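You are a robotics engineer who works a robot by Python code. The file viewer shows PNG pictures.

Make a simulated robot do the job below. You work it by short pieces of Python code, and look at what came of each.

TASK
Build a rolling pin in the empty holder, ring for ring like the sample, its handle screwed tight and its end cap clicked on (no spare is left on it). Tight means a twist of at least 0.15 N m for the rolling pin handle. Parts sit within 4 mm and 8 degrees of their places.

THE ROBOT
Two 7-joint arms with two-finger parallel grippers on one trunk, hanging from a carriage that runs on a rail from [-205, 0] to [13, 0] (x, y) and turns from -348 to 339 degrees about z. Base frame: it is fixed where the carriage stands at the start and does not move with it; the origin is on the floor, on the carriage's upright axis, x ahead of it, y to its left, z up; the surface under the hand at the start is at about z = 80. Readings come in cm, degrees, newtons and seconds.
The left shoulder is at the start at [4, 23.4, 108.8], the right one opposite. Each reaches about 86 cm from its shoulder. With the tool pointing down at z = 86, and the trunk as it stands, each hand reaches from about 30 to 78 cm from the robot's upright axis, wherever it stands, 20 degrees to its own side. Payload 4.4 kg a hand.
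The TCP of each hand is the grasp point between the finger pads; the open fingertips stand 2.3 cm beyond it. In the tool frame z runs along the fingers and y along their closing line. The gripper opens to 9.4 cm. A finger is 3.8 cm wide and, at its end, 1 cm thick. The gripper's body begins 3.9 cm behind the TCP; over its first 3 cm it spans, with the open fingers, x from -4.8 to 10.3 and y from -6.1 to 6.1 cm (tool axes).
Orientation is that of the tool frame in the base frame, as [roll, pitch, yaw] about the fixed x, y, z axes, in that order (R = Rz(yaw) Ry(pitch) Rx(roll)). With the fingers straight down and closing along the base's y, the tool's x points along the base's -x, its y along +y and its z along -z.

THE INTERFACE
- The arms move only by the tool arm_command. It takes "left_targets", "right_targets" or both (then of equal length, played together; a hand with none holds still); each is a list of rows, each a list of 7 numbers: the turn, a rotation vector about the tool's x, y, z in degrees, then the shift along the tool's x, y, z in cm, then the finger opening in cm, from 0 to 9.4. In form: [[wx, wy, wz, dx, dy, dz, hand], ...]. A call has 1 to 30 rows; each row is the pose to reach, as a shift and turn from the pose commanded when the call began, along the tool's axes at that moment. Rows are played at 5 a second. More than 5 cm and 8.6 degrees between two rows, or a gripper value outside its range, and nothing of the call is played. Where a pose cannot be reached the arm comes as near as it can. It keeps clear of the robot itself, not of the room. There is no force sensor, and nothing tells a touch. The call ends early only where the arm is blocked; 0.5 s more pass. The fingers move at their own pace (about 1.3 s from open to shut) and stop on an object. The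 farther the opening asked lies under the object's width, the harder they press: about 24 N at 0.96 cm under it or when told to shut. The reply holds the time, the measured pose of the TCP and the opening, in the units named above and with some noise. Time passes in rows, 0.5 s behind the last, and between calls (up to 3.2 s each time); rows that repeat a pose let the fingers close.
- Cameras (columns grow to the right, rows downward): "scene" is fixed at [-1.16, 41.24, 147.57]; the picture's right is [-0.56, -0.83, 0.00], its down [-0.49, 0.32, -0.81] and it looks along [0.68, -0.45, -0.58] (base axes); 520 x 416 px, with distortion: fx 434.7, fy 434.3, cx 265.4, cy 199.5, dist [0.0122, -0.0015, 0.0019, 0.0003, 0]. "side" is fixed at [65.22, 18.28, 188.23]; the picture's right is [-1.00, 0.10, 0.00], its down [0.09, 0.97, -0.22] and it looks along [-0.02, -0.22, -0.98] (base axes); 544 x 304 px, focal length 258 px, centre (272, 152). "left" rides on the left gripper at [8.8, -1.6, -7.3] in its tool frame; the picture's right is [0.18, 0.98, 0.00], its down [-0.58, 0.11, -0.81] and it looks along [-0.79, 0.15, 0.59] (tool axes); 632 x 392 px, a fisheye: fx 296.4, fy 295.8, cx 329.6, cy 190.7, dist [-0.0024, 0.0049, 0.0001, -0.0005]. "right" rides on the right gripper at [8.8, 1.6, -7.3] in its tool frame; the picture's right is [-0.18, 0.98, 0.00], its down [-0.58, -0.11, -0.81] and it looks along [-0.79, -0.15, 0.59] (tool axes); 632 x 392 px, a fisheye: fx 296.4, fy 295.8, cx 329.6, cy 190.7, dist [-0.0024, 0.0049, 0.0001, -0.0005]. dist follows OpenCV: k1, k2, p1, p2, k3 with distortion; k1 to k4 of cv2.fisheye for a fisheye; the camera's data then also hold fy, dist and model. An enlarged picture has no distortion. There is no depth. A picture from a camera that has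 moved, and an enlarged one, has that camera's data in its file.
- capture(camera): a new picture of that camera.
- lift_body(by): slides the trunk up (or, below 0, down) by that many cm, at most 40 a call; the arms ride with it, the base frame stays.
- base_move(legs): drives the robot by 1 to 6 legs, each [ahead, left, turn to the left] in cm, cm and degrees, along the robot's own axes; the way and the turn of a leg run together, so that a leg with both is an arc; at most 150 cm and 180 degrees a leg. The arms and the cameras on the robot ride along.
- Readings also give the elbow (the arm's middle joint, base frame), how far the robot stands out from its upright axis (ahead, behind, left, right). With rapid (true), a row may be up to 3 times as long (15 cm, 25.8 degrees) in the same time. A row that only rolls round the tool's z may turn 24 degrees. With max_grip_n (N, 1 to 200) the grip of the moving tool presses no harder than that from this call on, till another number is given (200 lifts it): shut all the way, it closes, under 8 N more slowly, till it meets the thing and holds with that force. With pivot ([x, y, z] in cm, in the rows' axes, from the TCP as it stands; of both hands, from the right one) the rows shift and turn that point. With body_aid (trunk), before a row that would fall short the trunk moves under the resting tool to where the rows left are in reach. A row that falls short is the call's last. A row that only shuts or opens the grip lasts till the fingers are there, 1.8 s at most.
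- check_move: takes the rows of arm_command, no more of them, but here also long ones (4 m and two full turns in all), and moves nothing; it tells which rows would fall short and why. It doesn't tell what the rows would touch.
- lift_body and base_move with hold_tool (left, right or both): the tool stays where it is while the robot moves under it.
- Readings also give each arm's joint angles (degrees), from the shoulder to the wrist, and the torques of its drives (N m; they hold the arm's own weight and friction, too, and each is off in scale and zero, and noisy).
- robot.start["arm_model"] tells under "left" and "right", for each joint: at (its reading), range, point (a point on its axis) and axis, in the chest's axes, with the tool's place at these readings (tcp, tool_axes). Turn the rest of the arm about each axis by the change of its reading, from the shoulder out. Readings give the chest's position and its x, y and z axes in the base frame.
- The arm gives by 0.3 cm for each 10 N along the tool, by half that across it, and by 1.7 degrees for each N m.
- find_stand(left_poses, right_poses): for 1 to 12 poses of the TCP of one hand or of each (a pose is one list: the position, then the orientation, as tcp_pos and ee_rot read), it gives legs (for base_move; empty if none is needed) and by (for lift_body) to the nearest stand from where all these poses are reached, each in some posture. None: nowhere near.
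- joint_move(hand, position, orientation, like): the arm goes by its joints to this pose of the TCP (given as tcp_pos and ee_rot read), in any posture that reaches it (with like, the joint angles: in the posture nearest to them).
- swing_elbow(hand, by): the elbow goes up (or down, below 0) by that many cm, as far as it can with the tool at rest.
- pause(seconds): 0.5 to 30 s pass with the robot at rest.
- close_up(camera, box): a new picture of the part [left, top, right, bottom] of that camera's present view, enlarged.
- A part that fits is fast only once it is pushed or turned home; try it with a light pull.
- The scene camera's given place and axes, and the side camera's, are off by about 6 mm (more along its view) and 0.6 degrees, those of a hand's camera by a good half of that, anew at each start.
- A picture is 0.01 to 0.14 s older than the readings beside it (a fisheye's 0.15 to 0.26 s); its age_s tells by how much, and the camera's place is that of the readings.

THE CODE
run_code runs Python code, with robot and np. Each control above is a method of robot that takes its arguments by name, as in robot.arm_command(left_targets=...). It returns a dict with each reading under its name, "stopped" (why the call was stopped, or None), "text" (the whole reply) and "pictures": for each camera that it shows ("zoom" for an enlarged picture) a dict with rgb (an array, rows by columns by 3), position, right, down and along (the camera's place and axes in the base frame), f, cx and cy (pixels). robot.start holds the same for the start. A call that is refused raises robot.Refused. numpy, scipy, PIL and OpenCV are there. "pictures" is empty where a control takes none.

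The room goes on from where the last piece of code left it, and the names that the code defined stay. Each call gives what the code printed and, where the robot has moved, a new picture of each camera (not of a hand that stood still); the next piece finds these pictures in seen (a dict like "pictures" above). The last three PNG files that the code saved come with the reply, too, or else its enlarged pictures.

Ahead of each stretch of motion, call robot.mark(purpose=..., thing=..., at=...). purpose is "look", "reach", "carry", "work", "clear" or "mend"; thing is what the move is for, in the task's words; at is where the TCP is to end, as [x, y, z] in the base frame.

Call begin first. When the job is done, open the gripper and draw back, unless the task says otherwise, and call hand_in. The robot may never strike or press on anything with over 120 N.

Request:
begin()

```text
The code runs in /workdir/runs/start0.
time: 0.0
left_tcp_pos: [44.15, 8.13, 114.34]
left_ee_rot: [180.0, 0.0, -180.0]
left_width: 9.42
left_joint angles: [99.5, 25.2, -65.3, 104.1, 106.7, -115.2, 84.6]
left_joint torques: [15.41, 1.64, 5.3, -2.46, 0.03, 0.08, 0.16]
left_elbow: [38.12, 36.7, 115.99]
right_tcp_pos: [40.97, -32.98, 117.86]
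right_ee_rot: [180.0, 0.0, -179.9]
right_width: 9.4
right_joint angles: [118.6, 61.4, -82.6, 109.3, 115.6, -115.2, 54.6]
right_joint torques: [10.82, -5.19, 5.97, -3.66, 0.05, -0.09, -0.04]
right_elbow: [22.0, -54.81, 119.07]
trunk travel left (down, up): [-22.5, 54.5]
robot x, y, heading: [0.07, 0.07, 0.0]
stands out: [48.9, 9.4, 44.2, 62.2]
chest position: [-0.02, 0.02, 108.84]
chest axes: [[1.0, 0.0, 0.0], [0.0, 1.0, 0.0], [0.0, 0.0, 1.0]]
at 0 s; pictures: scene, right, left, side
```

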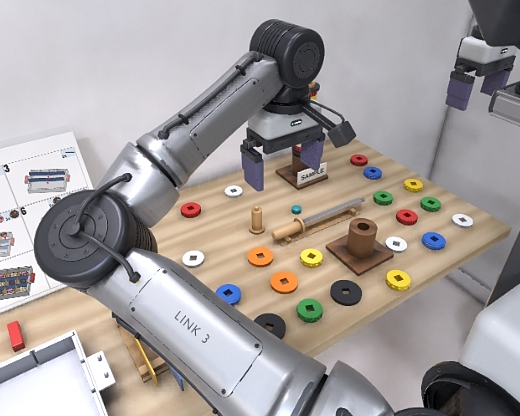

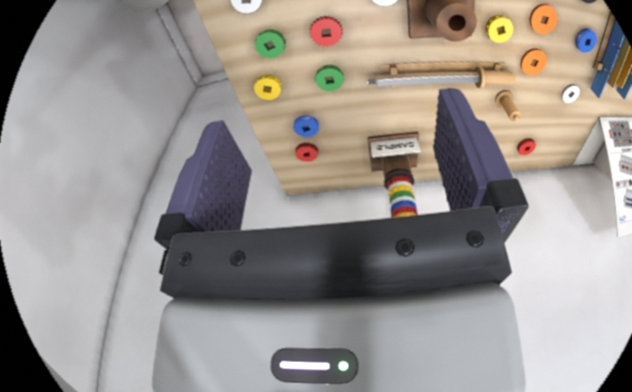

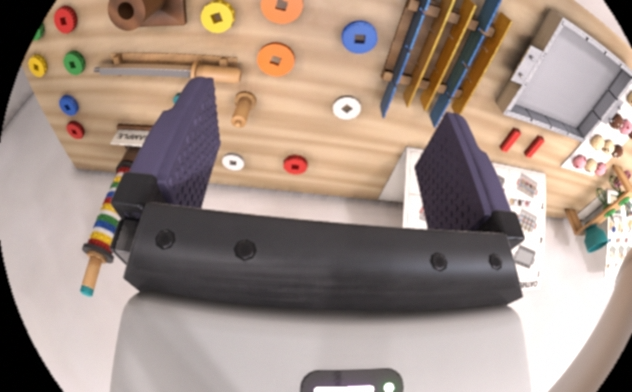

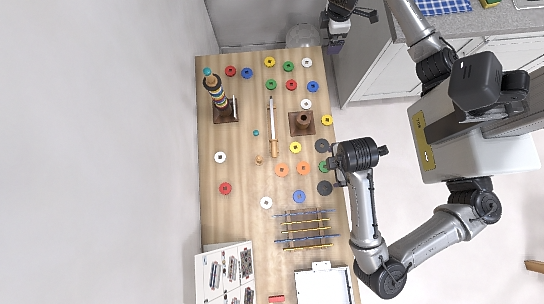

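```python
import numpy as np, cv2, json
from PIL import Image
print({k:(v if k not in('pictures',) else None) for k,v in robot.start.items()})
for k,p in robot.start['pictures'].items():
    print(k,{a:b for a,b in p.items() if a!='rgb'})
r=robot.close_up(camera='side',box=[190,45,350,215]); 
Image.fromarray(r['pictures']['zoom']['rgb']).save('a.png'); print(r['text']); print(r['pictures']['zoom']['rgb'].shape); zs=r['pictures']['zoom']
r=robot.close_up(camera='scene',box=[230,130,500,346]); 
Image.fromarray(r['pictures']['zoom']['rgb']).save('b.png'); zc=r['pictures']['zoom']
r=robot.close_up(camera='left',box=[50,110,190,310]); 
Image.fromarray(r['pictures']['zoom']['rgb']).save('c.png'); zl=r['pictures']['zoom']
```

```text
{'stopped': None, 'text': 'time: 0.0\nleft_tcp_pos: [44.15, 8.13, 114.34]\nleft_ee_rot: [180.0, 0.0, -180.0]\nleft_width: 9.42\nleft_joint angles: [99.5, 25.2, -65.3, 104.1, 106.7, -115.2, 84.6]\nleft_joint torques: [15.41, 1.64, 5.3, -2.46, 0.03, 0.08, 0.16]\nleft_elbow: [38.12, 36.7, 115.99]\nright_tcp_pos: [40.97, -32.98, 117.86]\nright_ee_rot: [180.0, 0.0, -179.9]\nright_width: 9.4\nright_joint angles: [118.6, 61.4, -82.6, 109.3, 115.6, -115.2, 54.6]\nright_joint torques: [10.82, -5.19, 5.97, -3.66, 0.05, -0.09, -0.04]\nright_elbow: [22.0, -54.81, 119.07]\ntrunk travel left (down, up): [-22.5, 54.5]\nrobot x, y, heading: [0.07, 0.07, 0.0]\nstands out: [48.9, 9.4, 44.2, 62.2]\nchest position: [-0.02, 0.02, 108.84]\nchest axes: [[1.0, 0.0, 0.0], [0.0, 1.0, 0.0], [0.0, 0.0, 1.0]]', 'time': 0.0, 'left_tcp_pos': [44.15, 8.13, 114.34], 'left_ee_rot': [180.0, 0.0, -180.0], 'left_width': 9.42, 'left_joint angles': [99.5, 25.2, -65.3, 104.1, 106.7, -115.2, 84.6], 'left_joint torques': [15.41, 1.64, 5.3, -2.46, 0.03, 0.08, 0.16], 'left_elbow': [38.12, 36.7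, 115.99], 'right_tcp_pos': [40.97, -32.98, 117.86], 'right_ee_rot': [180.0, 0.0, -179.9], 'right_width': 9.4, 'right_joint angles': [118.6, 61.4, -82.6, 109.3, 115.6, -115.2, 54.6], 'right_joint torques': [10.82, -5.19, 5.97, -3.66, 0.05, -0.09, -0.04], 'right_elbow': [22.0, -54.81, 119.07], 'trunk travel left (down, up)': [-22.5, 54.5], 'robot x, y, heading': [0.07, 0.07, 0.0], 'stands out': [48.9, 9.4, 44.2, 62.2], 'chest position': [-0.02, 0.02, 108.84], 'chest axes': [[1.0, 0.0, 0.0], [0.0, 1.0, 0.0], [0.0, 0.0, 1.0]], 'pictures': None, 'arm_model': {'left': {'at': [99.48, 25.23, -65.3, 104.14, 106.74, -115.17, 84.57], 'range': [[-66.0, 170.0], [-23.0, 147.0], [-147.0, 147.0], [2.0, 144.0], [-164.0, 164.0], [-115.0, 115.0], [-172.0, 172.0]], 'point': [[4.0, 16.14, 0.0], [4.0, 23.43, 0.0], [14.02, 28.22, 1.68], [38.39, 36.83, 7.07], [42.23, 28.11, 12.31], [44.13, 8.16, 21.72], [44.13, 8.16, 16.22]], 'axis': [[0.0, -1.0, 0.0], [-0.1647, 0.0, 0.9863], [-0.8923, -0.4262, -0.149], [0.3253, -0.3781, -0.8667], [-0.0856, 0.9011, -0.4252], [-0.9955, -0.0946, 0.0], [0.0, -0.0001, 1.0]], 'slides': [False, False, False, False, False, False, False], 'tcp': [44.13, 8.16, 5.52], 'tool_axes': [[-1.0, 0.0, 0.0], [0.0, 1.0, 0.0001], [0.0, 0.0001, -1.0]]}, 'right': {'at': [118.61, 61.41, -82.58, 109.28, 115.59, -115.16, 54.56], 'range': [[-66.0, 170.0], [-23.0, 147.0], [-147.0, 147.0], [2.0, 144.0], [-164.0, 164.0], [-115.0, 115.0], [-172.0, 172.0]], 'point': [[4.0, -16.14, 0.0], [4.0, -23.44, 0.0], [8.72, -33.3, 2.58], [21.93, -54.84, 10.24], [29.36, -49.25, 15.89], [40.97, -32.92, 25.3], [40.97, -32.92, 19.8]], 'axis': [[0.0, -1.0, 0.0], [0.4788, 0.0, -0.8779], [0.4201, -0.8781, 0.2291], [-0.5744, -0.0618, 0.8163], [0.5244, 0.7378, 0.4249], [0.815, -0.5795, 0.0003], [0.0001, -0.0005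, -1.0]], 'slides': [False, False, False, False, False, False, False], 'tcp': [40.97, -32.93, 9.1], 'tool_axes': [[-1.0, -0.0005, -0.0001], [-0.0005, 1.0, -0.0005], [0.0001, -0.0005, -1.0]]}}}
scene {'position': array([ -1.16,  41.24, 147.57]), 'right': array([-0.5556, -0.8315,  0.    ]), 'down': array([-0.4854,  0.3243, -0.8119]), 'along': array([ 0.6751, -0.4511, -0.5838]), 'f': 434.7, 'cx': 265.4, 'cy': 199.5, 'fy': 434.3, 'dist': array([ 0.0122, -0.0015,  0.0019,  0.0003,  0.    ]), 'model': 'radial', 'age_s': 0.087}
right {'position': array([ 32.26, -31.26, 125.14]), 'right': array([1.840e-01, 9.829e-01, 3.000e-04]), 'down': array([ 0.5803, -0.1089,  0.8071]), 'along': array([ 0.7933, -0.1483, -0.5905]), 'f': 296.4, 'cx': 329.6, 'cy': 190.7, 'fy': 295.8, 'dist': array([-0.0024,  0.0049,  0.0001, -0.0005]), 'model': 'fisheye', 'age_s': 0.218}
left {'position': array([ 35.28,   6.41, 121.7 ]), 'right': array([-1.839e-01,  9.829e-01,  4.000e-04]), 'down': array([0.5822, 0.1086, 0.8058]), 'along': array([ 0.792 ,  0.1485, -0.5922]), 'f': 296.4, 'cx': 329.6, 'cy': 190.7, 'fy': 295.8, 'dist': array([-0.0024,  0.0049,  0.0001, -0.0005]), 'model': 'fisheye', 'age_s': 0.242}
side {'position': array([ 65.22,  18.28, 188.23]), 'right': array([-0.9954,  0.0955,  0.    ]), 'down': array([ 0.0933,  0.9718, -0.2164]), 'along': array([-0.0207, -0.2155, -0.9763]), 'f': 257.6, 'cx': 272.0, 'cy': 152.0, 'age_s': 0.064}
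1.79 times; it has an f, cx and cy of its own
(304, 544, 3)
at 0 s; pictures: a.png, b.png, c.png
```

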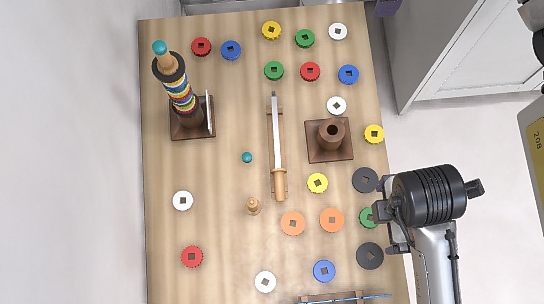

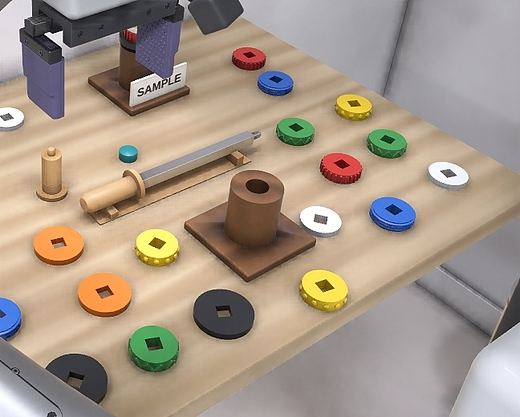

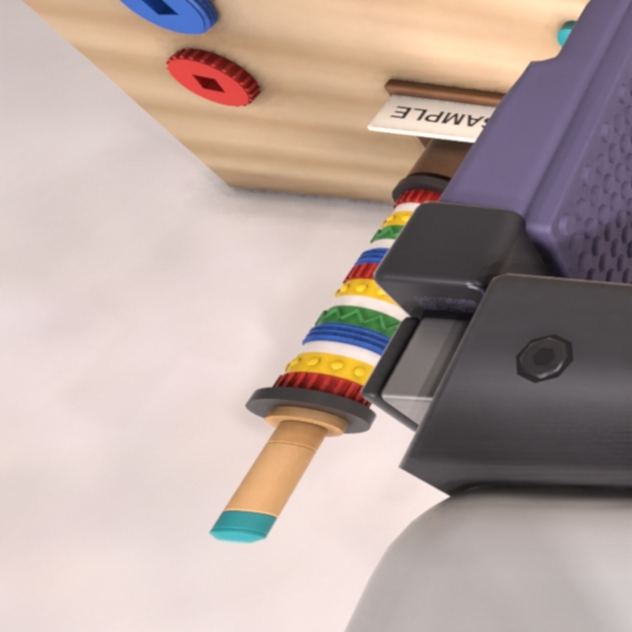

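```python
def cu(cam,box,name=None,scale=1):
    r=robot.close_up(camera=cam,box=box); p=r['pictures']['zoom']
    if name:
        im=Image.fromarray(p['rgb'])
        if scale!=1: im=im.resize((int(im.width*scale),int(im.height*scale)),Image.LANCZOS)
        im.save(name)
    print(r['text'],p['rgb'].shape)
    return p
z1=cu('right',[360,130,444,224],'a.png',1.5)
z2=cu('left',[70,140,170,260],'b.png',1.5)
z3=cu('side',[195,62,245,128],'c.png',2)
```

```text
6.30 times; it has an f, cx and cy of its own (632, 632, 3)
3.37 times; it has an f, cx and cy of its own (632, 632, 3)
4.61 times; it has an f, cx and cy of its own (304, 544, 3)
at 0 s; pictures: a.png, b.png, c.png
```

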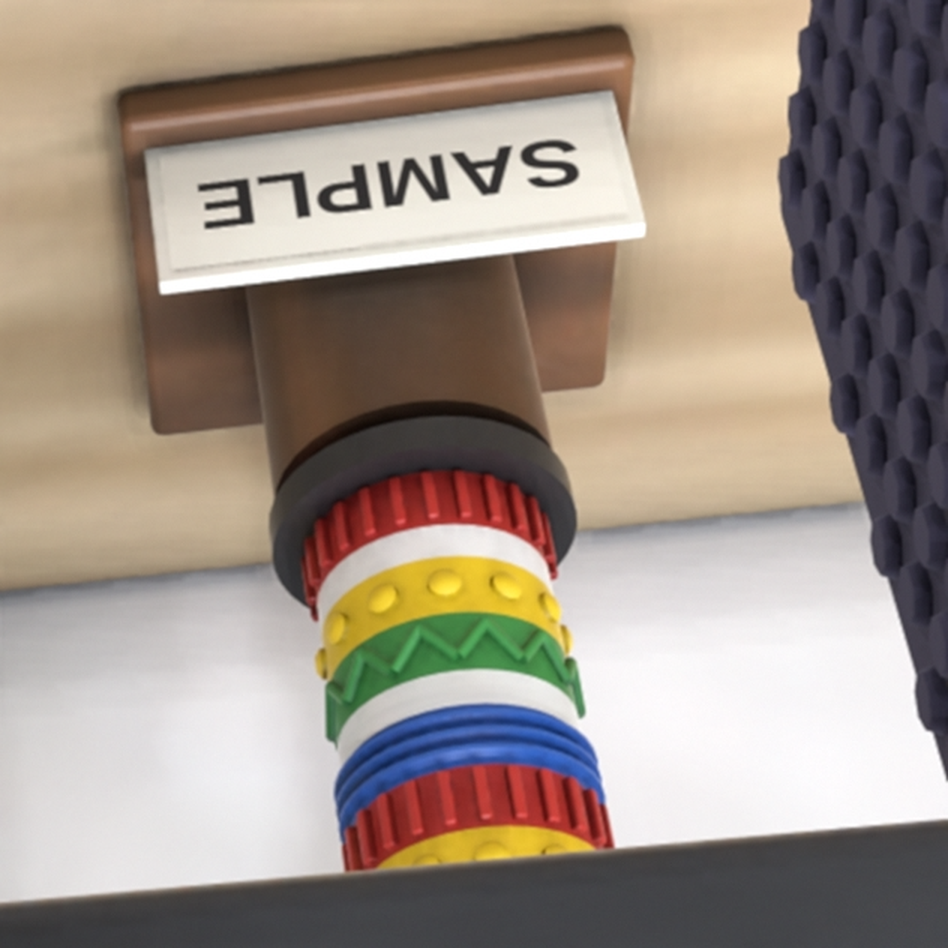

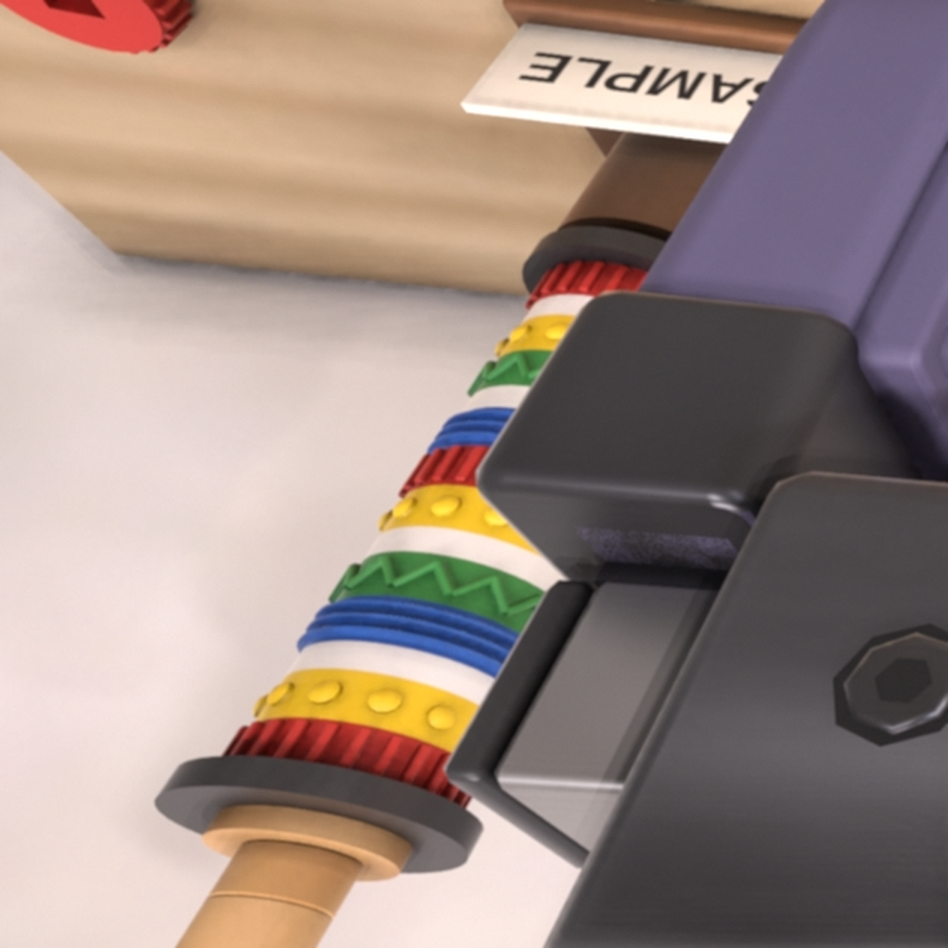

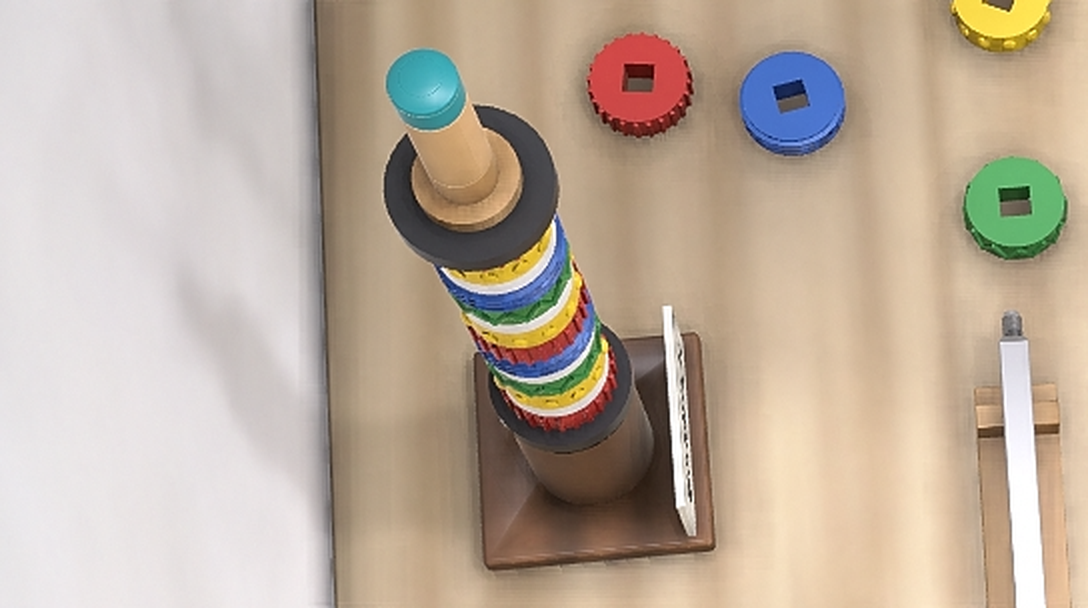

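```python
z4=cu('scene',[340,145,480,257],'a.png',2)
z5=cu('scene',[240,190,380,302],'b.png',2)
z6=cu('scene',[170,240,370,400],'c.png',2)
```

```text
3.72 times; it has an f, cx and cy of its own (417, 520, 3)
3.72 times; it has an f, cx and cy of its own (417, 520, 3)
2.60 times; it has an f, cx and cy of its own (417, 520, 3)
at 0 s; pictures: a.png, b.png, c.png
```

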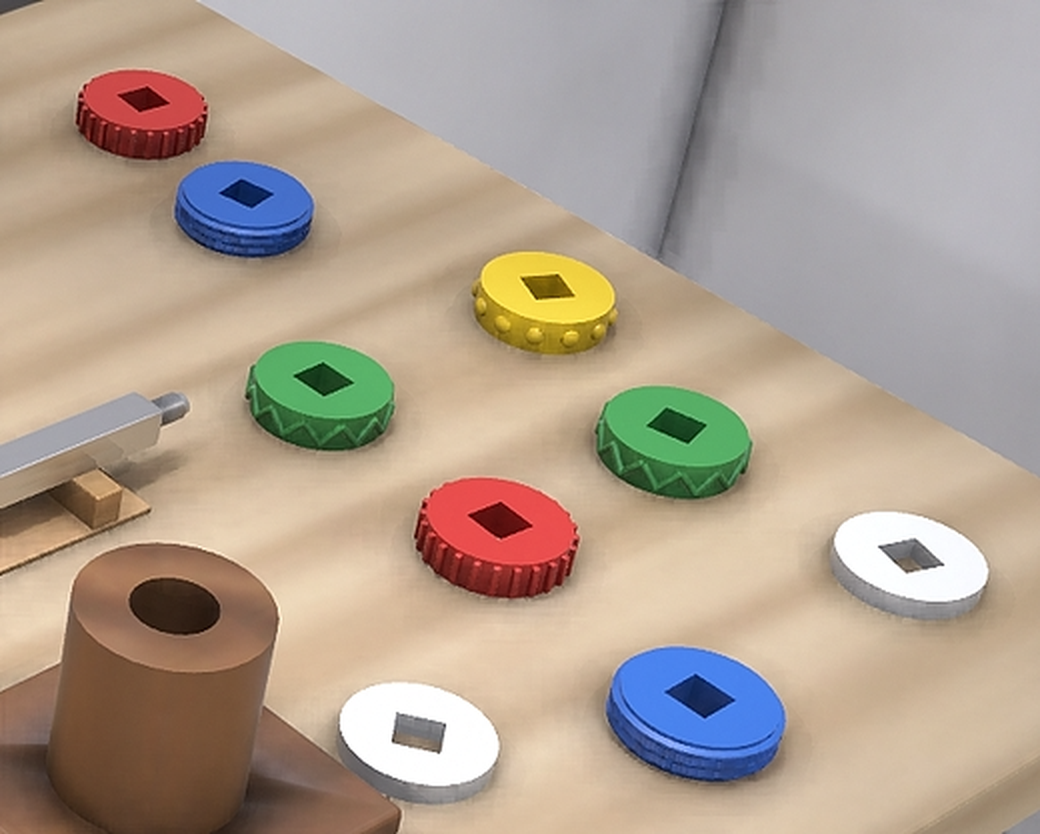

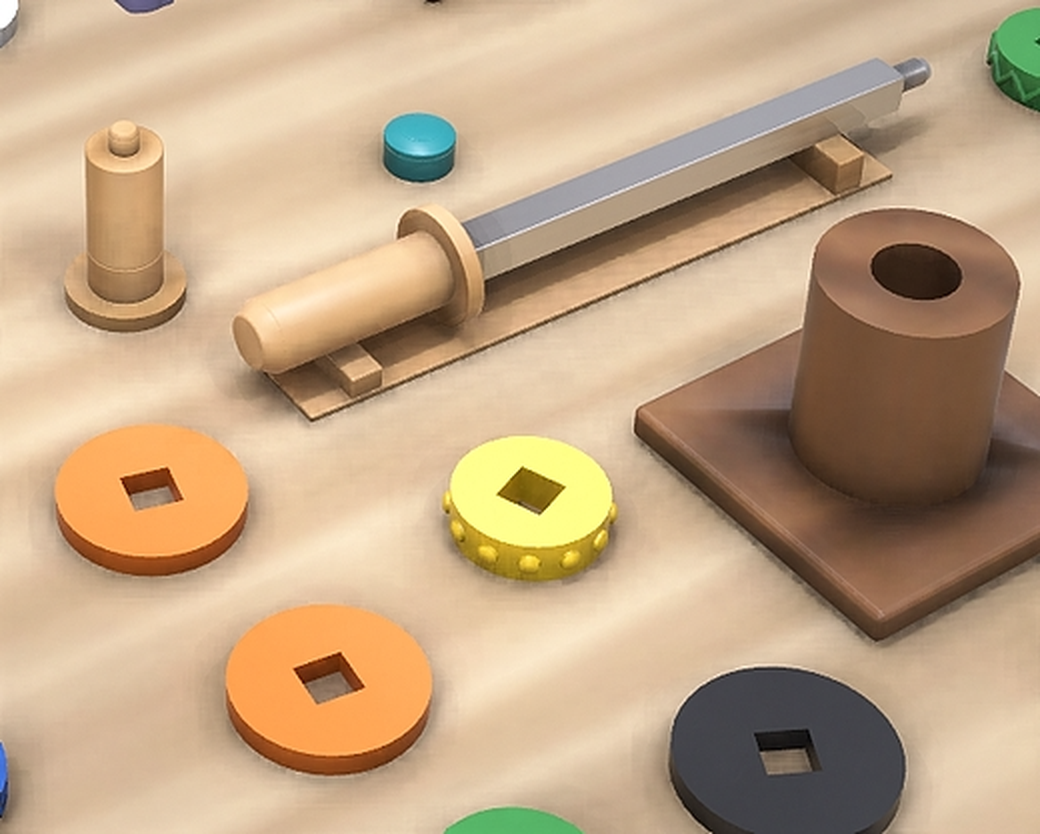

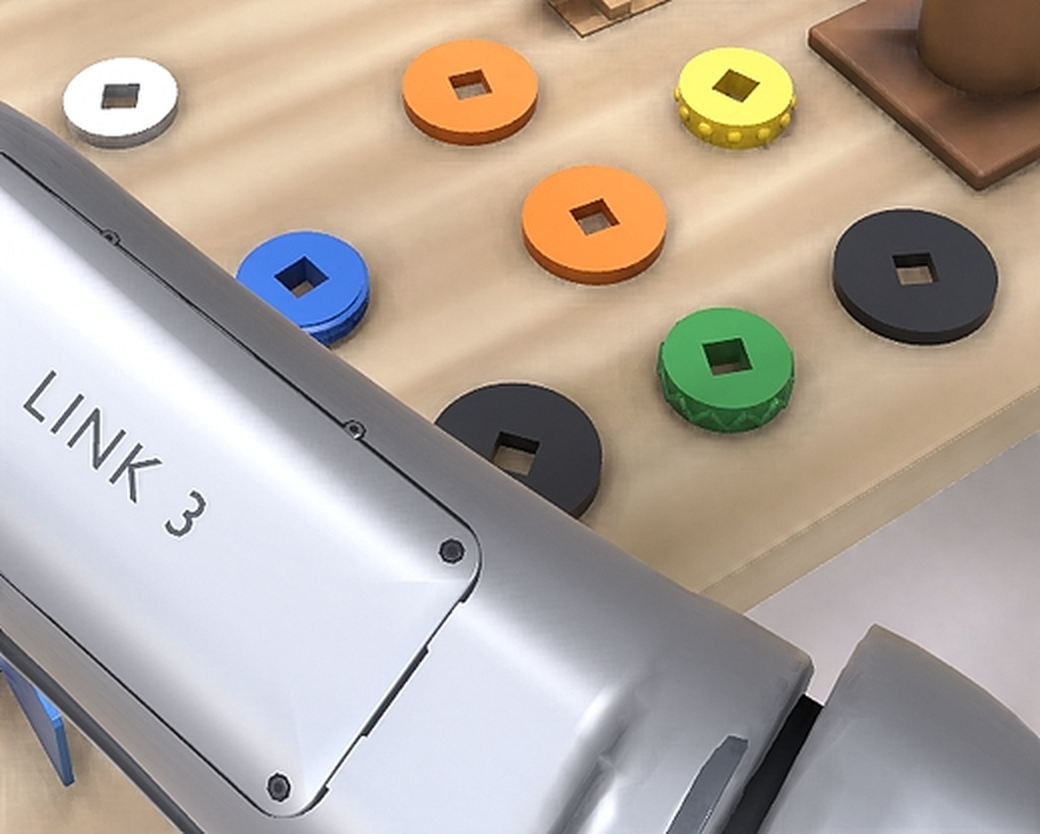

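```python
from scipy.spatial.transform import Rotation as Rot
from scipy.optimize import least_squares
np.set_printoptions(precision=3,suppress=True,linewidth=160)
def camR(p):
    R=np.array([p['right'],p['down'],p['along']],float)
    u,s,vt=np.linalg.svd(R); return u@vt
def Kmat(p): return np.array([[p['f'],0,p['cx']],[0,p.get('fy',p['f']),p['cy']],[0,0,1.]])
def ray(p,uv):
    uv=np.array(uv,float).reshape(-1,1,2); K=Kmat(p)
    m=p.get('model')
    if m=='fisheye': n=cv2.fisheye.undistortPoints(uv,K,np.array(p['dist'],float))
    elif m=='radial': n=cv2.undistortPoints(uv,K,np.array(p['dist'],float))
    else: n=cv2.undistortPoints(uv,K,None)
    n=n.reshape(-1,2); d=np.c_[n,np.ones(len(n))]@camR(p)
    return d/np.linalg.norm(d,axis=1,keepdims=True)
def proj(p,X):
    X=np.array(X,float).reshape(-1,3); c=(X-p['position'])@camR(p).T; K=Kmat(p)
    m=p.get('model')
    if m=='fisheye':
        r=np.hypot(c[:,0],c[:,1]); th=np.arctan2(r,c[:,2]); k=p['dist']
        td=th*(1+k[0]*th**2+k[1]*th**4+k[2]*th**6+k[3]*th**8)
        n=c[:,:2]*(td/np.maximum(r,1e-9))[:,None]
    elif m=='radial':
        return cv2.projectPoints(c,np.zeros(3),np.zeros(3),K,np.array(p['dist'],float))[0].reshape(-1,2)
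    else: n=c[:,:2]/c[:,2:]
    return n*[K[0,0],K[1,1]]+[K[0,2],K[1,2]]
def onz(p,uv,z):
    d=ray(p,uv); t=(z-p['position'][2])/d[:,2]; return p['position']+d*t[:,None]
def tri(obs):
    A=np.zeros((3,3));b=np.zeros(3)
    for p,uv in obs:
        d=ray(p,uv)[0]; M=np.eye(3)-np.outer(d,d); A+=M; b+=M@p['position']
    X=np.linalg.solve(A,b)
    return X,[float(np.linalg.norm(np.cross(X-p['position'],ray(p,uv)[0]))) for p,uv in obs]
P0=robot.start['pictures']
print({a:b for a,b in z1.items() if a!='rgb'}); print({a:b for a,b in z4.items() if a!='rgb'});print({a:b for a,b in zs.items() if a!='rgb'})
side_px=dict(R1=(201,46),B1=(231,49),Y1=(271,29),G1=(305,37),W1=(338,31),G2=(274,70),R2=(310,71),B2=(349,73),W2=(336,105),Y2=(374,133),K1=(365,179),Y3=(317,182),O1=(293,223),O2=(332,219),G3=(370,217),K2=(369,255),B3=(324,270),W3=(265,281),R3=(192,256),W4=(183,200),cap=(247,156),hold=(332,130))
scene_px=dict(R1=(359,158),B1=(373,171),Y1=(413.5,183.5),G1=(431,202),W1=(462.5,219.5),G2=(383.5,196),R2=(407,215),B2=(434,238.5),W2=(396.5,243.5),Y2=(398.5,278),K1=(345.5,291),Y3=(311.5,256),O1=(260,256),O2=(284.5,281),G3=(309.5,308.5),K2=(269,327),B3=(228,293),W3=(193,258),R3=(190.5,208),W4=(234,190),cap=(296.5,208),hold=(363,226.5))
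rough={}
for k in side_px:
    X,e=tri([(zs,side_px[k]),(P0['scene'],scene_px[k])]); rough[k]=X; print(k,X,np.round(e,2))
```

```text
{'position': array([ 32.26, -31.26, 125.14]), 'right': array([0.184, 0.983, 0.   ]), 'down': array([ 0.58 , -0.109,  0.807]), 'along': array([ 0.793, -0.148, -0.591]), 'f': 1866.2, 'cx': -165.7, 'cy': 409.2, 'age_s': 0.218}
{'position': array([ -1.16,  41.24, 147.57]), 'right': array([-0.556, -0.832,  0.   ]), 'down': array([-0.485,  0.324, -0.812]), 'along': array([ 0.675, -0.451, -0.584]), 'f': 1618.7, 'cx': -277.1, 'cy': 203.2, 'age_s': 0.087}
{'position': array([ 65.22,  18.28, 188.23]), 'right': array([-0.995,  0.096,  0.   ]), 'down': array([ 0.093,  0.972, -0.216]), 'along': array([-0.021, -0.215, -0.976]), 'f': 460.7, 'cx': 275.6, 'cy': 191.3, 'age_s': 0.064}
R1 [ 78.229 -45.57   80.826] [0.28 0.28]
B1 [ 70.662 -43.984  80.697] [0.2 0.2]
Y1 [ 59.887 -48.788  80.533] [0.21 0.21]
G1 [ 51.355 -45.589  80.637] [0.2 0.2]
W1 [ 42.546 -46.774  80.117] [0.18 0.18]
G2 [ 60.171 -37.216  80.615] [0.29 0.29]
R2 [ 51.087 -36.069  80.575] [0.28 0.28]
B2 [ 41.378 -34.415  80.652] [0.15 0.15]
W2 [ 45.558 -26.507  79.863] [0.22 0.22]
Y2 [ 37.291 -17.979  80.503] [0.17 0.17]
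K1 [41.044 -6.657 80.   ] [0.09 0.09]
Y3 [52.724 -6.976 80.477] [0.16 0.16]
O1 [59.502  2.33  80.047] [0.14 0.14]
O2 [50.189  2.265 80.116] [0.15 0.15]
G3 [41.238  2.713 80.539] [0.14 0.14]
K2 [42.536 11.45  79.728] [0.19 0.19]
B3 [53.552 13.97  80.548] [0.13 0.13]
W3 [67.34  15.133 80.017] [0.13 0.13]
R3 [83.622  7.844 80.836] [0.17 0.17]
W4 [85.05  -5.755 80.391] [0.26 0.26]
cap [ 68.974 -15.093  80.397] [0.14 0.14]
hold [ 48.558 -17.476  87.035] [0.2 0.2]
at 0 s; pictures: none, as the robot has not moved
```

```python
import time
from scipy import ndimage as ndi
SZ=dict(scene=(520,416),side=(544,304),left=(632,392),right=(632,392))
def zoom_at(cam,base,X,half_cm=3.5,maxz=6):
    X=np.array(X,float); W,H=SZ[cam]
    d=X-base['position']; dist=np.linalg.norm(d)
    c=proj(base,X)[0]
    h=half_cm/dist*base['f']
    if cam in('left','right'): hw=hh=max(h,20)
    else: hw=max(h,W/maxz/2,h*W/H); hh=hw*H/W
    box=[c[0]-hw,c[1]-hh,c[0]+hw,c[1]+hh]
    if c[0]<3 or c[1]<3 or c[0]>W-3 or c[1]>H-3: return None
    box=[int(round(max(0,box[0]))),int(round(max(0,box[1]))),int(round(min(W,box[2]))),int(round(min(H,box[3])))]
    return robot.close_up(camera=cam,box=box)['pictures']['zoom']
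def sample(p,uv):
    uv=np.array(uv,float); sh=uv.shape[:-1]; uv=uv.reshape(-1,2)
    im=p['rgb'].astype(np.float32)
    return np.stack([ndi.map_coordinates(im[...,c],[uv[:,1],uv[:,0]],order=1,cval=0) for c in range(3)],-1).reshape(sh+(3,))
def ortho(p,X,half=3.2,n=160):
    g=np.linspace(half,-half,n); xx,yy=np.meshgrid(g,g,indexing='ij')  # up=+x, left=+y
    pts=np.stack([X[0]+xx,X[1]+yy,np.full_like(xx,X[2])],-1)
    return sample(p,proj(p,pts.reshape(-1,3)).reshape(n,n,2)).astype(np.uint8)
rings=[k for k in rough if k not in('cap','hold')]
ZR={}
t=time.time()
for k in rings+['cap','hold']:
    for cam in SZ:
        try:
            z=zoom_at(cam,P0[cam],rough[k],3.8)
        except Exception as e:
            print(k,cam,e); z=None
        if z is not None: ZR[k,cam]=z
print(time.time()-t)
def sheet(keys,name):
    cols=[]
    for k in keys:
        col=[]
        for cam in SZ:
            im=ortho(ZR[k,cam],rough[k]) if (k,cam) in ZR else np.zeros((160,160,3),np.uint8)
            im=np.ascontiguousarray(im); cv2.putText(im,k+' '+cam,(2,12),0,0.45,(255,0,255),1); col.append(im)
        cols.append(np.vstack(col))
    Image.fromarray(np.hstack(cols)).save(name)
ks=rings+['cap','hold']
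sheet(ks[:8],'a.png');sheet(ks[8:15],'b.png');sheet(ks[15:],'c.png')
```

```text
66.24199628829956
at 0 s; pictures: a.png, b.png, c.png
```

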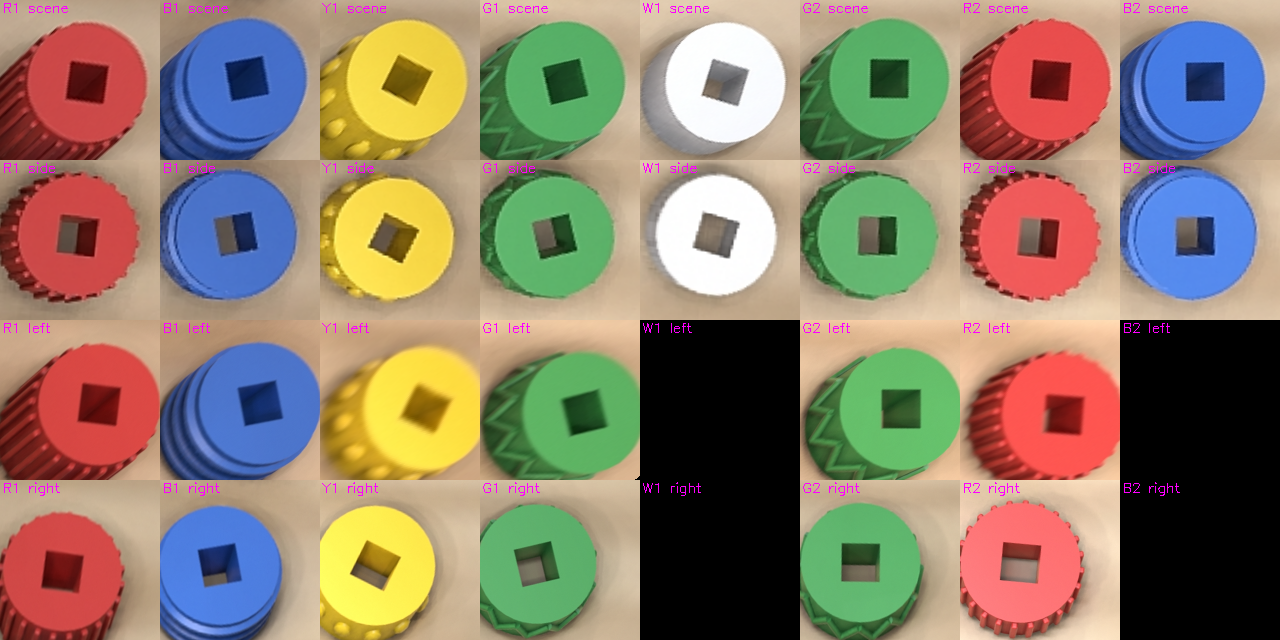

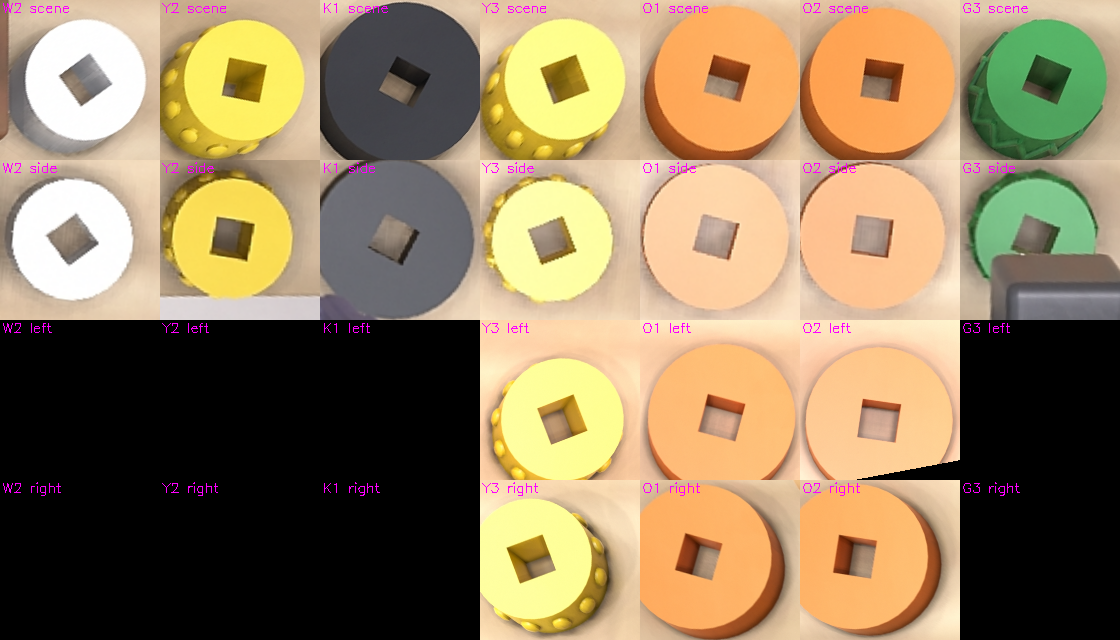

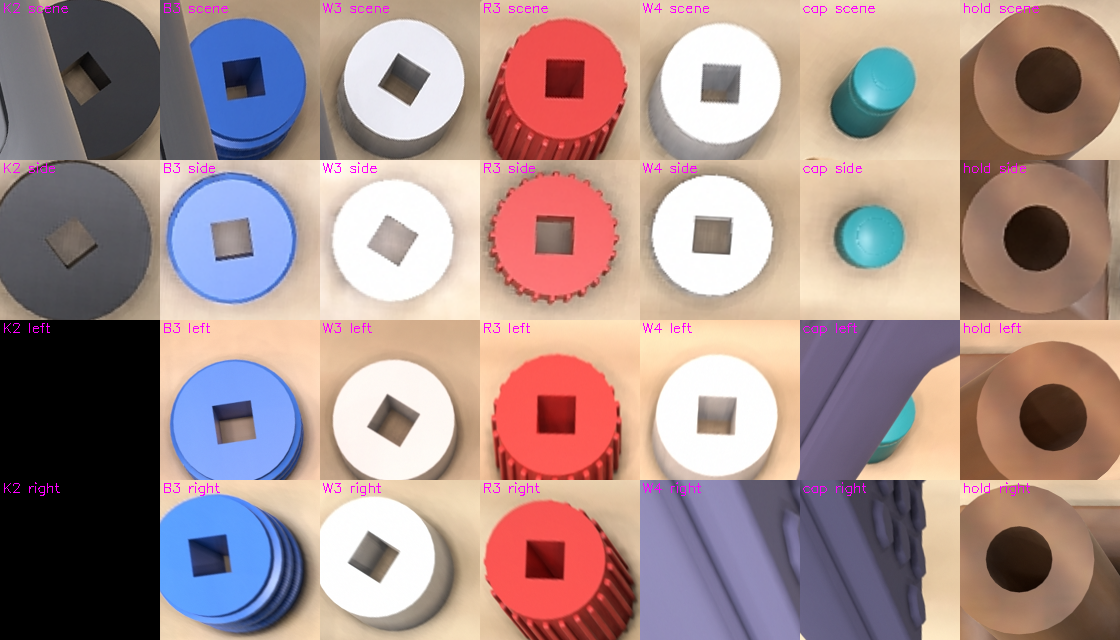

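```python
def sqpts(x,y,yaw,a):
    c,s=np.cos(np.radians(yaw)),np.sin(np.radians(yaw))
    q=np.array([[1,1],[-1,1],[-1,-1],[1,-1]])*a/2
    return q@np.array([[c,s],[-s,c]])+[x,y]
def fit_hole(p,X,yaw0=None,a0=1.53,search=1.0,plane=None,verbose=False):
    # plane: (origin,R) optional; fits square on the plane z=X[2] of that frame
    def W(q):
        P=np.c_[q.reshape(-1,2),np.full(q.size//2,X[2])]
        if plane is not None: P=P@plane[1].T+plane[0]
        return P
    def S(q): return sample(p,proj(p,W(q))).reshape(q.shape[:-1]+(3,))
    # ortho image
    res=0.02; half=a0+search; n=int(2*half/res)+1
    g=np.linspace(-half,half,n); xx,yy=np.meshgrid(g,g,indexing='ij')
    O=S(np.stack([X[0]+xx,X[1]+yy],-1)); O=ndi.gaussian_filter(O,(1.5,1.5,0))
    gx=np.gradient(O,axis=0); gy=np.gradient(O,axis=1)
    best=(-1,)
    yaws=np.arange(-45,45,3) if yaw0 is None else yaw0+np.arange(-9,9.1,3)
    for yw in yaws:
        tot=0
        for e in range(4):
            an=np.radians(yw+90*e); nx,ny=np.cos(an),np.sin(an)
            G=np.sqrt(np.linalg.norm(gx*nx+gy*ny,axis=-1)).astype(np.float32)
            m=int(a0/res*0.75); ker=np.zeros((2*m+1,2*m+1),np.float32)
            for t in np.linspace(-.42,.42,25)*a0:
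                ker[int(round(m+(nx*a0/2-ny*t)/res)),int(round(m+(ny*a0/2+nx*t)/res))]+=1
            tot=tot+np.log(cv2.filter2D(G,-1,ker)+1)
        tot[np.hypot(xx,yy)>search]=-1
        i=np.unravel_index(tot.argmax(),tot.shape)
        if tot[i]>best[0]: best=(tot[i],X[0]+g[i[0]],X[1]+g[i[1]],yw)
    x,y,yw=best[1:]; a=a0
    for it in range(3):
        rows=[]
        w=[0.16,0.12,0.1][it]
        for e in range(4):
            an=np.radians(yw+90*e); nn=np.array([np.cos(an),np.sin(an)]); tt=np.array([-nn[1],nn[0]])
            for t in np.linspace(-.38,.38,13)*a:
                s=np.linspace(-w,w,41)
                q=np.array([x,y])+nn*(a/2+s[:,None])+tt*t
                c=(S(q)+S(q+tt*0.02)+S(q-tt*0.02))/3
                top=c[-6:].mean(0); d=np.linalg.norm(c-top,axis=1)
                gr=np.gradient(ndi.gaussian_filter1d(c,1.5,axis=0),axis=0); gm=np.linalg.norm(gr,axis=1)
                # outermost strong edge
                mx=gm.max(); cand=[j for j in range(1,40) if gm[j]>=gm[j-1] and gm[j]>=gm[j+1] and gm[j]>0.5*mx]
                if not cand: continue
                j=cand[-1]; den=gm[j-1]-2*gm[j]+gm[j+1]; o=0.5*(gm[j-1]-gm[j+1])/den if den!=0 else 0
                rows.append((e,*(np.array([x,y])+nn*(a/2+s[j]+o*(s[1]-s[0]))+tt*t)))
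        rows=np.array(rows)
        def f(v):
            an=np.radians(v[2]+90*rows[:,0]); return (rows[:,1]-v[0])*np.cos(an)+(rows[:,2]-v[1])*np.sin(an)-v[3]/2
        r=least_squares(f,[x,y,yw,a],loss='cauchy',f_scale=0.015); x,y,yw,a=r.x
    return dict(x=x,y=y,yaw=yw,a=a,rms=float(np.median(np.abs(r.fun))),uv=proj(p,W(np.array([[x,y]])))[0],corners=proj(p,W(sqpts(x,y,yw,a))))
FH={}
for (k,cam),p in ZR.items():
    if k in('cap','hold') or (k,cam) in [('W4','right')]: continue
    FH[k,cam]=h=fit_hole(p,rough[k],search=1.3)
for k in rings:
    print(k,' | '.join('%s %.2f %.2f yaw %.1f a %.3f e%.3f'%(c[:2],FH[k,c]['x'],FH[k,c]['y'],FH[k,c]['yaw'],FH[k,c]['a'],FH[k,c]['rms']) for c in SZ if (k,c) in FH))
```

```text
R1 sc 78.13 -45.86 yaw -7.8 a 1.536 e0.007 | si 78.41 -45.47 yaw -7.4 a 1.532 e0.011 | le 78.05 -46.35 yaw -7.2 a 1.549 e0.005 | ri 77.76 -44.87 yaw -7.6 a 1.507 e0.009
B1 sc 70.72 -44.27 yaw 10.4 a 1.545 e0.004 | si 70.90 -43.82 yaw 10.4 a 1.535 e0.005 | le 70.53 -44.80 yaw 11.0 a 1.558 e0.004 | ri 70.44 -43.17 yaw 10.2 a 1.522 e0.002
Y1 sc 59.88 -49.07 yaw -26.6 a 1.539 e0.006 | si 59.96 -48.53 yaw -27.1 a 1.530 e0.008 | le 59.54 -49.83 yaw -26.7 a 1.674 e0.023 | ri 59.66 -47.80 yaw -26.6 a 1.528 e0.003
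G1 sc 51.29 -45.80 yaw 13.4 a 1.543 e0.003 | si 51.49 -45.37 yaw 13.2 a 1.531 e0.006 | le 50.84 -46.57 yaw 14.0 a 1.525 e0.007 | ri 51.19 -44.65 yaw 13.3 a 1.534 e0.001
W1 sc 42.44 -46.99 yaw -17.0 a 1.531 e0.005 | si 42.74 -46.62 yaw -16.4 a 1.525 e0.007
G2 sc 60.22 -37.60 yaw -0.7 a 1.545 e0.004 | si 60.34 -37.11 yaw -0.4 a 1.534 e0.011 | le 59.81 -38.07 yaw 0.2 a 1.559 e0.003 | ri 60.07 -36.44 yaw -0.8 a 1.534 e0.003
R2 sc 51.07 -36.49 yaw -5.2 a 1.541 e0.004 | si 51.18 -35.99 yaw -5.6 a 1.584 e0.005 | le 50.49 -36.99 yaw -4.1 a 1.597 e0.021 | ri 50.97 -35.29 yaw -5.2 a 1.538 e0.002
B2 sc 41.31 -34.63 yaw 0.7 a 1.543 e0.002 | si 41.53 -34.22 yaw 0.7 a 1.533 e0.007
W2 sc 45.56 -26.73 yaw 36.0 a 1.537 e0.006 | si 45.56 -26.21 yaw 36.6 a 1.514 e0.005
Y2 sc 37.28 -18.15 yaw -11.3 a 1.545 e0.002 | si 37.35 -17.67 yaw -9.3 a 1.542 e0.008
K1 sc 40.95 -6.85 yaw -27.8 a 1.550 e0.005 | si 41.06 -6.41 yaw -27.9 a 1.549 e0.006
Y3 sc 52.75 -7.17 yaw 20.8 a 1.544 e0.002 | si 52.70 -6.66 yaw 21.5 a 1.518 e0.005 | le 51.94 -7.07 yaw 21.1 a 1.567 e0.000 | ri 52.76 -5.82 yaw 20.5 a 1.544 e0.002
O1 sc 59.57 2.05 yaw -15.6 a 1.544 e0.003 | si 59.62 2.49 yaw -15.1 a 1.538 e0.008 | le 58.79 2.26 yaw -14.9 a 1.554 e0.002 | ri 59.63 3.19 yaw -15.8 a 1.544 e0.002
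O2 sc 50.17 2.18 yaw -8.7 a 1.545 e0.002 | si 50.33 2.58 yaw -6.9 a 1.561 e0.004 | le 49.35 2.30 yaw -8.3 a 1.555 e0.001 | ri 50.32 3.27 yaw -9.0 a 1.542 e0.002
G3 sc 41.26 2.44 yaw -22.5 a 1.550 e0.003 | si 41.27 2.90 yaw -21.9 a 1.556 e0.011
K2 sc 42.59 11.26 yaw 37.6 a 1.557 e0.003 | si 42.43 11.80 yaw 37.7 a 1.572 e0.005
B3 sc 53.61 13.81 yaw 8.1 a 1.551 e0.002 | si 53.57 14.29 yaw 8.0 a 1.543 e0.005 | le 52.65 14.20 yaw 8.5 a 1.565 e0.002 | ri 53.72 15.18 yaw 7.8 a 1.536 e0.003
W3 sc 67.35 14.96 yaw -32.5 a 1.540 e0.008 | si 67.33 15.43 yaw -32.4 a 1.517 e0.005 | le 66.51 15.39 yaw -31.7 a 1.554 e0.001 | ri 67.46 16.17 yaw -32.4 a 1.537 e0.001
R3 sc 83.67 7.65 yaw -1.8 a 1.538 e0.003 | si 83.82 8.05 yaw -2.5 a 1.531 e0.008 | le 83.03 7.99 yaw -1.4 a 1.537 e0.003 | ri 83.63 8.44 yaw -2.1 a 1.530 e0.004
W4 sc 84.90 -5.79 yaw -3.1 a 1.527 e0.004 | si 85.24 -5.46 yaw -3.8 a 1.514 e0.009 | le 84.42 -5.62 yaw -2.6 a 1.527 e0.004
at 0 s; pictures: none, as the robot has not moved
```

```python
OBS=[]  # dict(cam,pos,R,n,key,sig,shot)
def add_obs(cam,p,key,uv,sig_cm=0.012,shot=0,dist=None):
    d=ray(p,uv)[0]
    OBS.append(dict(cam=cam,pos=np.array(p['position'],float),R=camR(p),d=camR(p)@d,key=key,sig=sig_cm,shot=shot))
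for (k,cam),h in FH.items():
    sig={'scene':0.015,'side':0.02,'left':0.01,'right':0.01}[cam]
    if h['rms']>0.02 or abs(h['a']-1.54)>0.035: sig=0.08
    add_obs(cam,ZR[k,cam],k,h['uv'],sig)
typ=lambda k:{'W':'w','K':'k','O':'o'}.get(k[0],'c')
CAL={c:np.zeros(6) for c in SZ}
def cpose(cam,pos,R,cal=None):
    v=(cal or CAL)[cam]
    return pos+v[:3]@R, Rot.from_rotvec(np.radians(v[3:])).as_matrix().T@R
def fixp(cam,p):
    pos,R=cpose(cam,np.array(p['position'],float),camR(p)); q=dict(p); q.update(position=pos,right=R[0],down=R[1],along=R[2]); return q
PT={k:rough[k].copy() for k in rings}; ZT=dict(c=80.6,w=80.1,k=80.0,o=80.05)
def bundle(verbose=True):
    keys=sorted({o['key'] for o in OBS}); cams=list(SZ)
    shots=sorted({(o['cam'],o['shot']) for o in OBS if o['cam'] in('left','right')})
    x0=np.r_[np.concatenate([CAL[c] for c in cams]),[ZT[t] for t in 'cwko'],np.concatenate([PT[k] for k in keys]),np.zeros(6*len(shots))]
    ki={k:i for i,k in enumerate(keys)}; si={s:i for i,s in enumerate(shots)}
    ci=np.array([cams.index(o['cam']) for o in OBS]); pi=np.array([ki[o['key']] for o in OBS]); sh=np.array([si.get((o['cam'],o['shot']),-1) for o in OBS])
    pos=np.array([o['pos'] for o in OBS]); R=np.array([o['R'] for o in OBS]); d=np.array([o['d'] for o in OBS]); sg=np.array([o['sig'] for o in OBS])
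    e1=np.cross(d,[0,1,0.]); e1/=np.linalg.norm(e1,axis=1,keepdims=True); e2=np.cross(d,e1)
    pri=np.array([[.6,.6,1.0,.6,.6,.6] if c in('scene','side') else [.3,.3,.4,.35,.35,.35] for c in cams])
    isr=[(i,'cwko'.index(typ(k))) for i,k in enumerate(keys) if k in rings]
    def f(x,split=False):
        cal=x[:24].reshape(4,6); zt=x[24:28]; P=x[28:28+3*len(keys)].reshape(-1,3); S=np.vstack([x[28+3*len(keys):].reshape(-1,6),np.zeros(6)])
        v=cal[ci]+S[sh]
        c=np.einsum('nij,nj->ni',R,P[pi]-pos)-v[:,:3]
        c=Rot.from_rotvec(np.radians(v[:,3:])).inv().apply(c)
        r=np.c_[(c*e1).sum(1),(c*e2).sum(1)]
        if split: return r
        rr=(r/sg[:,None]).ravel(); rr=np.sign(rr)*np.sqrt(2*4*(np.sqrt(1+rr**2/4)-1))
        return np.r_[rr,(cal/pri).ravel(),[(P[i,2]-zt[t])/0.01 for i,t in isr],(S[:-1]/[.04,.04,.04,.06,.06,.06]).ravel(),(zt-80)/5]
    s=least_squares(f,x0,x_scale=1.0); x=s.x
    for i,c in enumerate(cams): CAL[c]=x[6*i:6*i+6].copy()
    for i,t in enumerate('cwko'): ZT[t]=x[24+i]
    for k in keys: PT[k]=x[28+3*ki[k]:31+3*ki[k]].copy()
    cov=np.linalg.inv(s.jac.T@s.jac); sd=np.sqrt(np.diag(cov))
    r=f(x,True)
    if verbose:
        for i,c in enumerate(cams): print(c,CAL[c],'sd',sd[6*i:6*i+6],'rms',np.sqrt((r[ci==i]**2).mean()).round(3))
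        print({t:round(ZT[t],3) for t in ZT},sd[24:28], 'pt sd',sd[28:31])
    return r
r=bundle()
YAW={}
for k in rings:
    ys=[]
    for cam in SZ:
        if (k,cam) in FH:
            q=fixp(cam,ZR[k,cam]); h=FH[k,cam]
            C=np.array([onz(q,c,PT[k][2])[0] for c in h['corners']]); e=(C[0]-C[1]+C[3]-C[2])/2; e2=(C[0]-C[3]+C[1]-C[2])/2
            ys.append(((np.degrees(np.arctan2(e[1],e[0]))+np.degrees(np.arctan2(e2[1],e2[0]))-90)/2,np.linalg.norm(e),1/(h['rms']+.002)**2))
    ys=np.array(ys); YAW[k]=np.average(ys[:,0],weights=ys[:,2]); print(k,PT[k],round(YAW[k],1),np.average(ys[:,1],weights=ys[:,2]).round(3))
za=cu('right',[360,55,450,105],'a.png',1.5)
zb=cu('right',[460,55,530,125],'b.png',1.5)
zc2=cu('left',[175,50,265,135],'c.png',1.5)
```

```text
scene [-0.135 -0.041  0.149 -0.08   0.046 -0.202] sd [0.3   0.232 0.472 0.03  0.158 0.113] rms 0.003
side [ 0.598  0.322  0.614  0.216  0.132 -0.088] sd [0.328 0.269 0.509 0.077 0.098 0.188] rms 0.004
left [ 0.016  0.106  0.641 -0.086 -0.059  0.262] sd [0.216 0.199 0.253 0.069 0.164 0.127] rms 0.005
right [-0.22   0.034 -0.478 -0.164  0.086 -0.386] sd [0.258 0.206 0.264 0.071 0.165 0.126] rms 0.002
{'c': np.float64(81.367), 'w': np.float64(80.776), 'k': np.float64(80.769), 'o': np.float64(80.775)} [0.383 0.387 0.387 0.386] pt sd [0.37  0.341 0.383]
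R1 [ 77.453 -44.984  81.367] -7.5 1.514
B1 [ 70.008 -43.289  81.366] 10.6 1.518
Y1 [ 59.197 -47.89   81.367] -26.4 1.519
G1 [ 50.813 -44.838  81.366] 13.6 1.52
W1 [ 42.127 -46.158  80.776] -16.6 1.512
G2 [ 59.56  -36.628  81.366] -0.3 1.52
R2 [ 50.504 -35.529  81.368] -5.0 1.532
B2 [ 40.938 -33.823  81.366] 0.9 1.522
W2 [ 44.973 -25.793  80.777] 36.4 1.506
Y2 [ 36.839 -17.39   81.366] -10.8 1.521
K1 [40.48  -6.282 80.77 ] -27.7 1.529
Y3 [52.006 -6.471 81.367] 21.0 1.519
O1 [58.812  2.541 80.774] -15.3 1.521
O2 [49.627  2.606 80.776] -8.4 1.525
G3 [40.714  2.942 81.368] -22.3 1.528
K2 [41.879 11.737 80.768] 37.7 1.536
B3 [52.832 14.195 81.366] 8.2 1.522
W3 [66.41  15.328 80.776] -32.0 1.515
R3 [82.733  8.051 81.367] -1.7 1.515
W4 [84.186 -5.344 80.777] -3.0 1.504
5.92 times; it has an f, cx and cy of its own (632, 632, 3)
5.31 times; it has an f, cx and cy of its own (632, 632, 3)
5.26 times; it has an f, cx and cy of its own (632, 632, 3)
at 0 s; pictures: a.png, b.png, c.png
```

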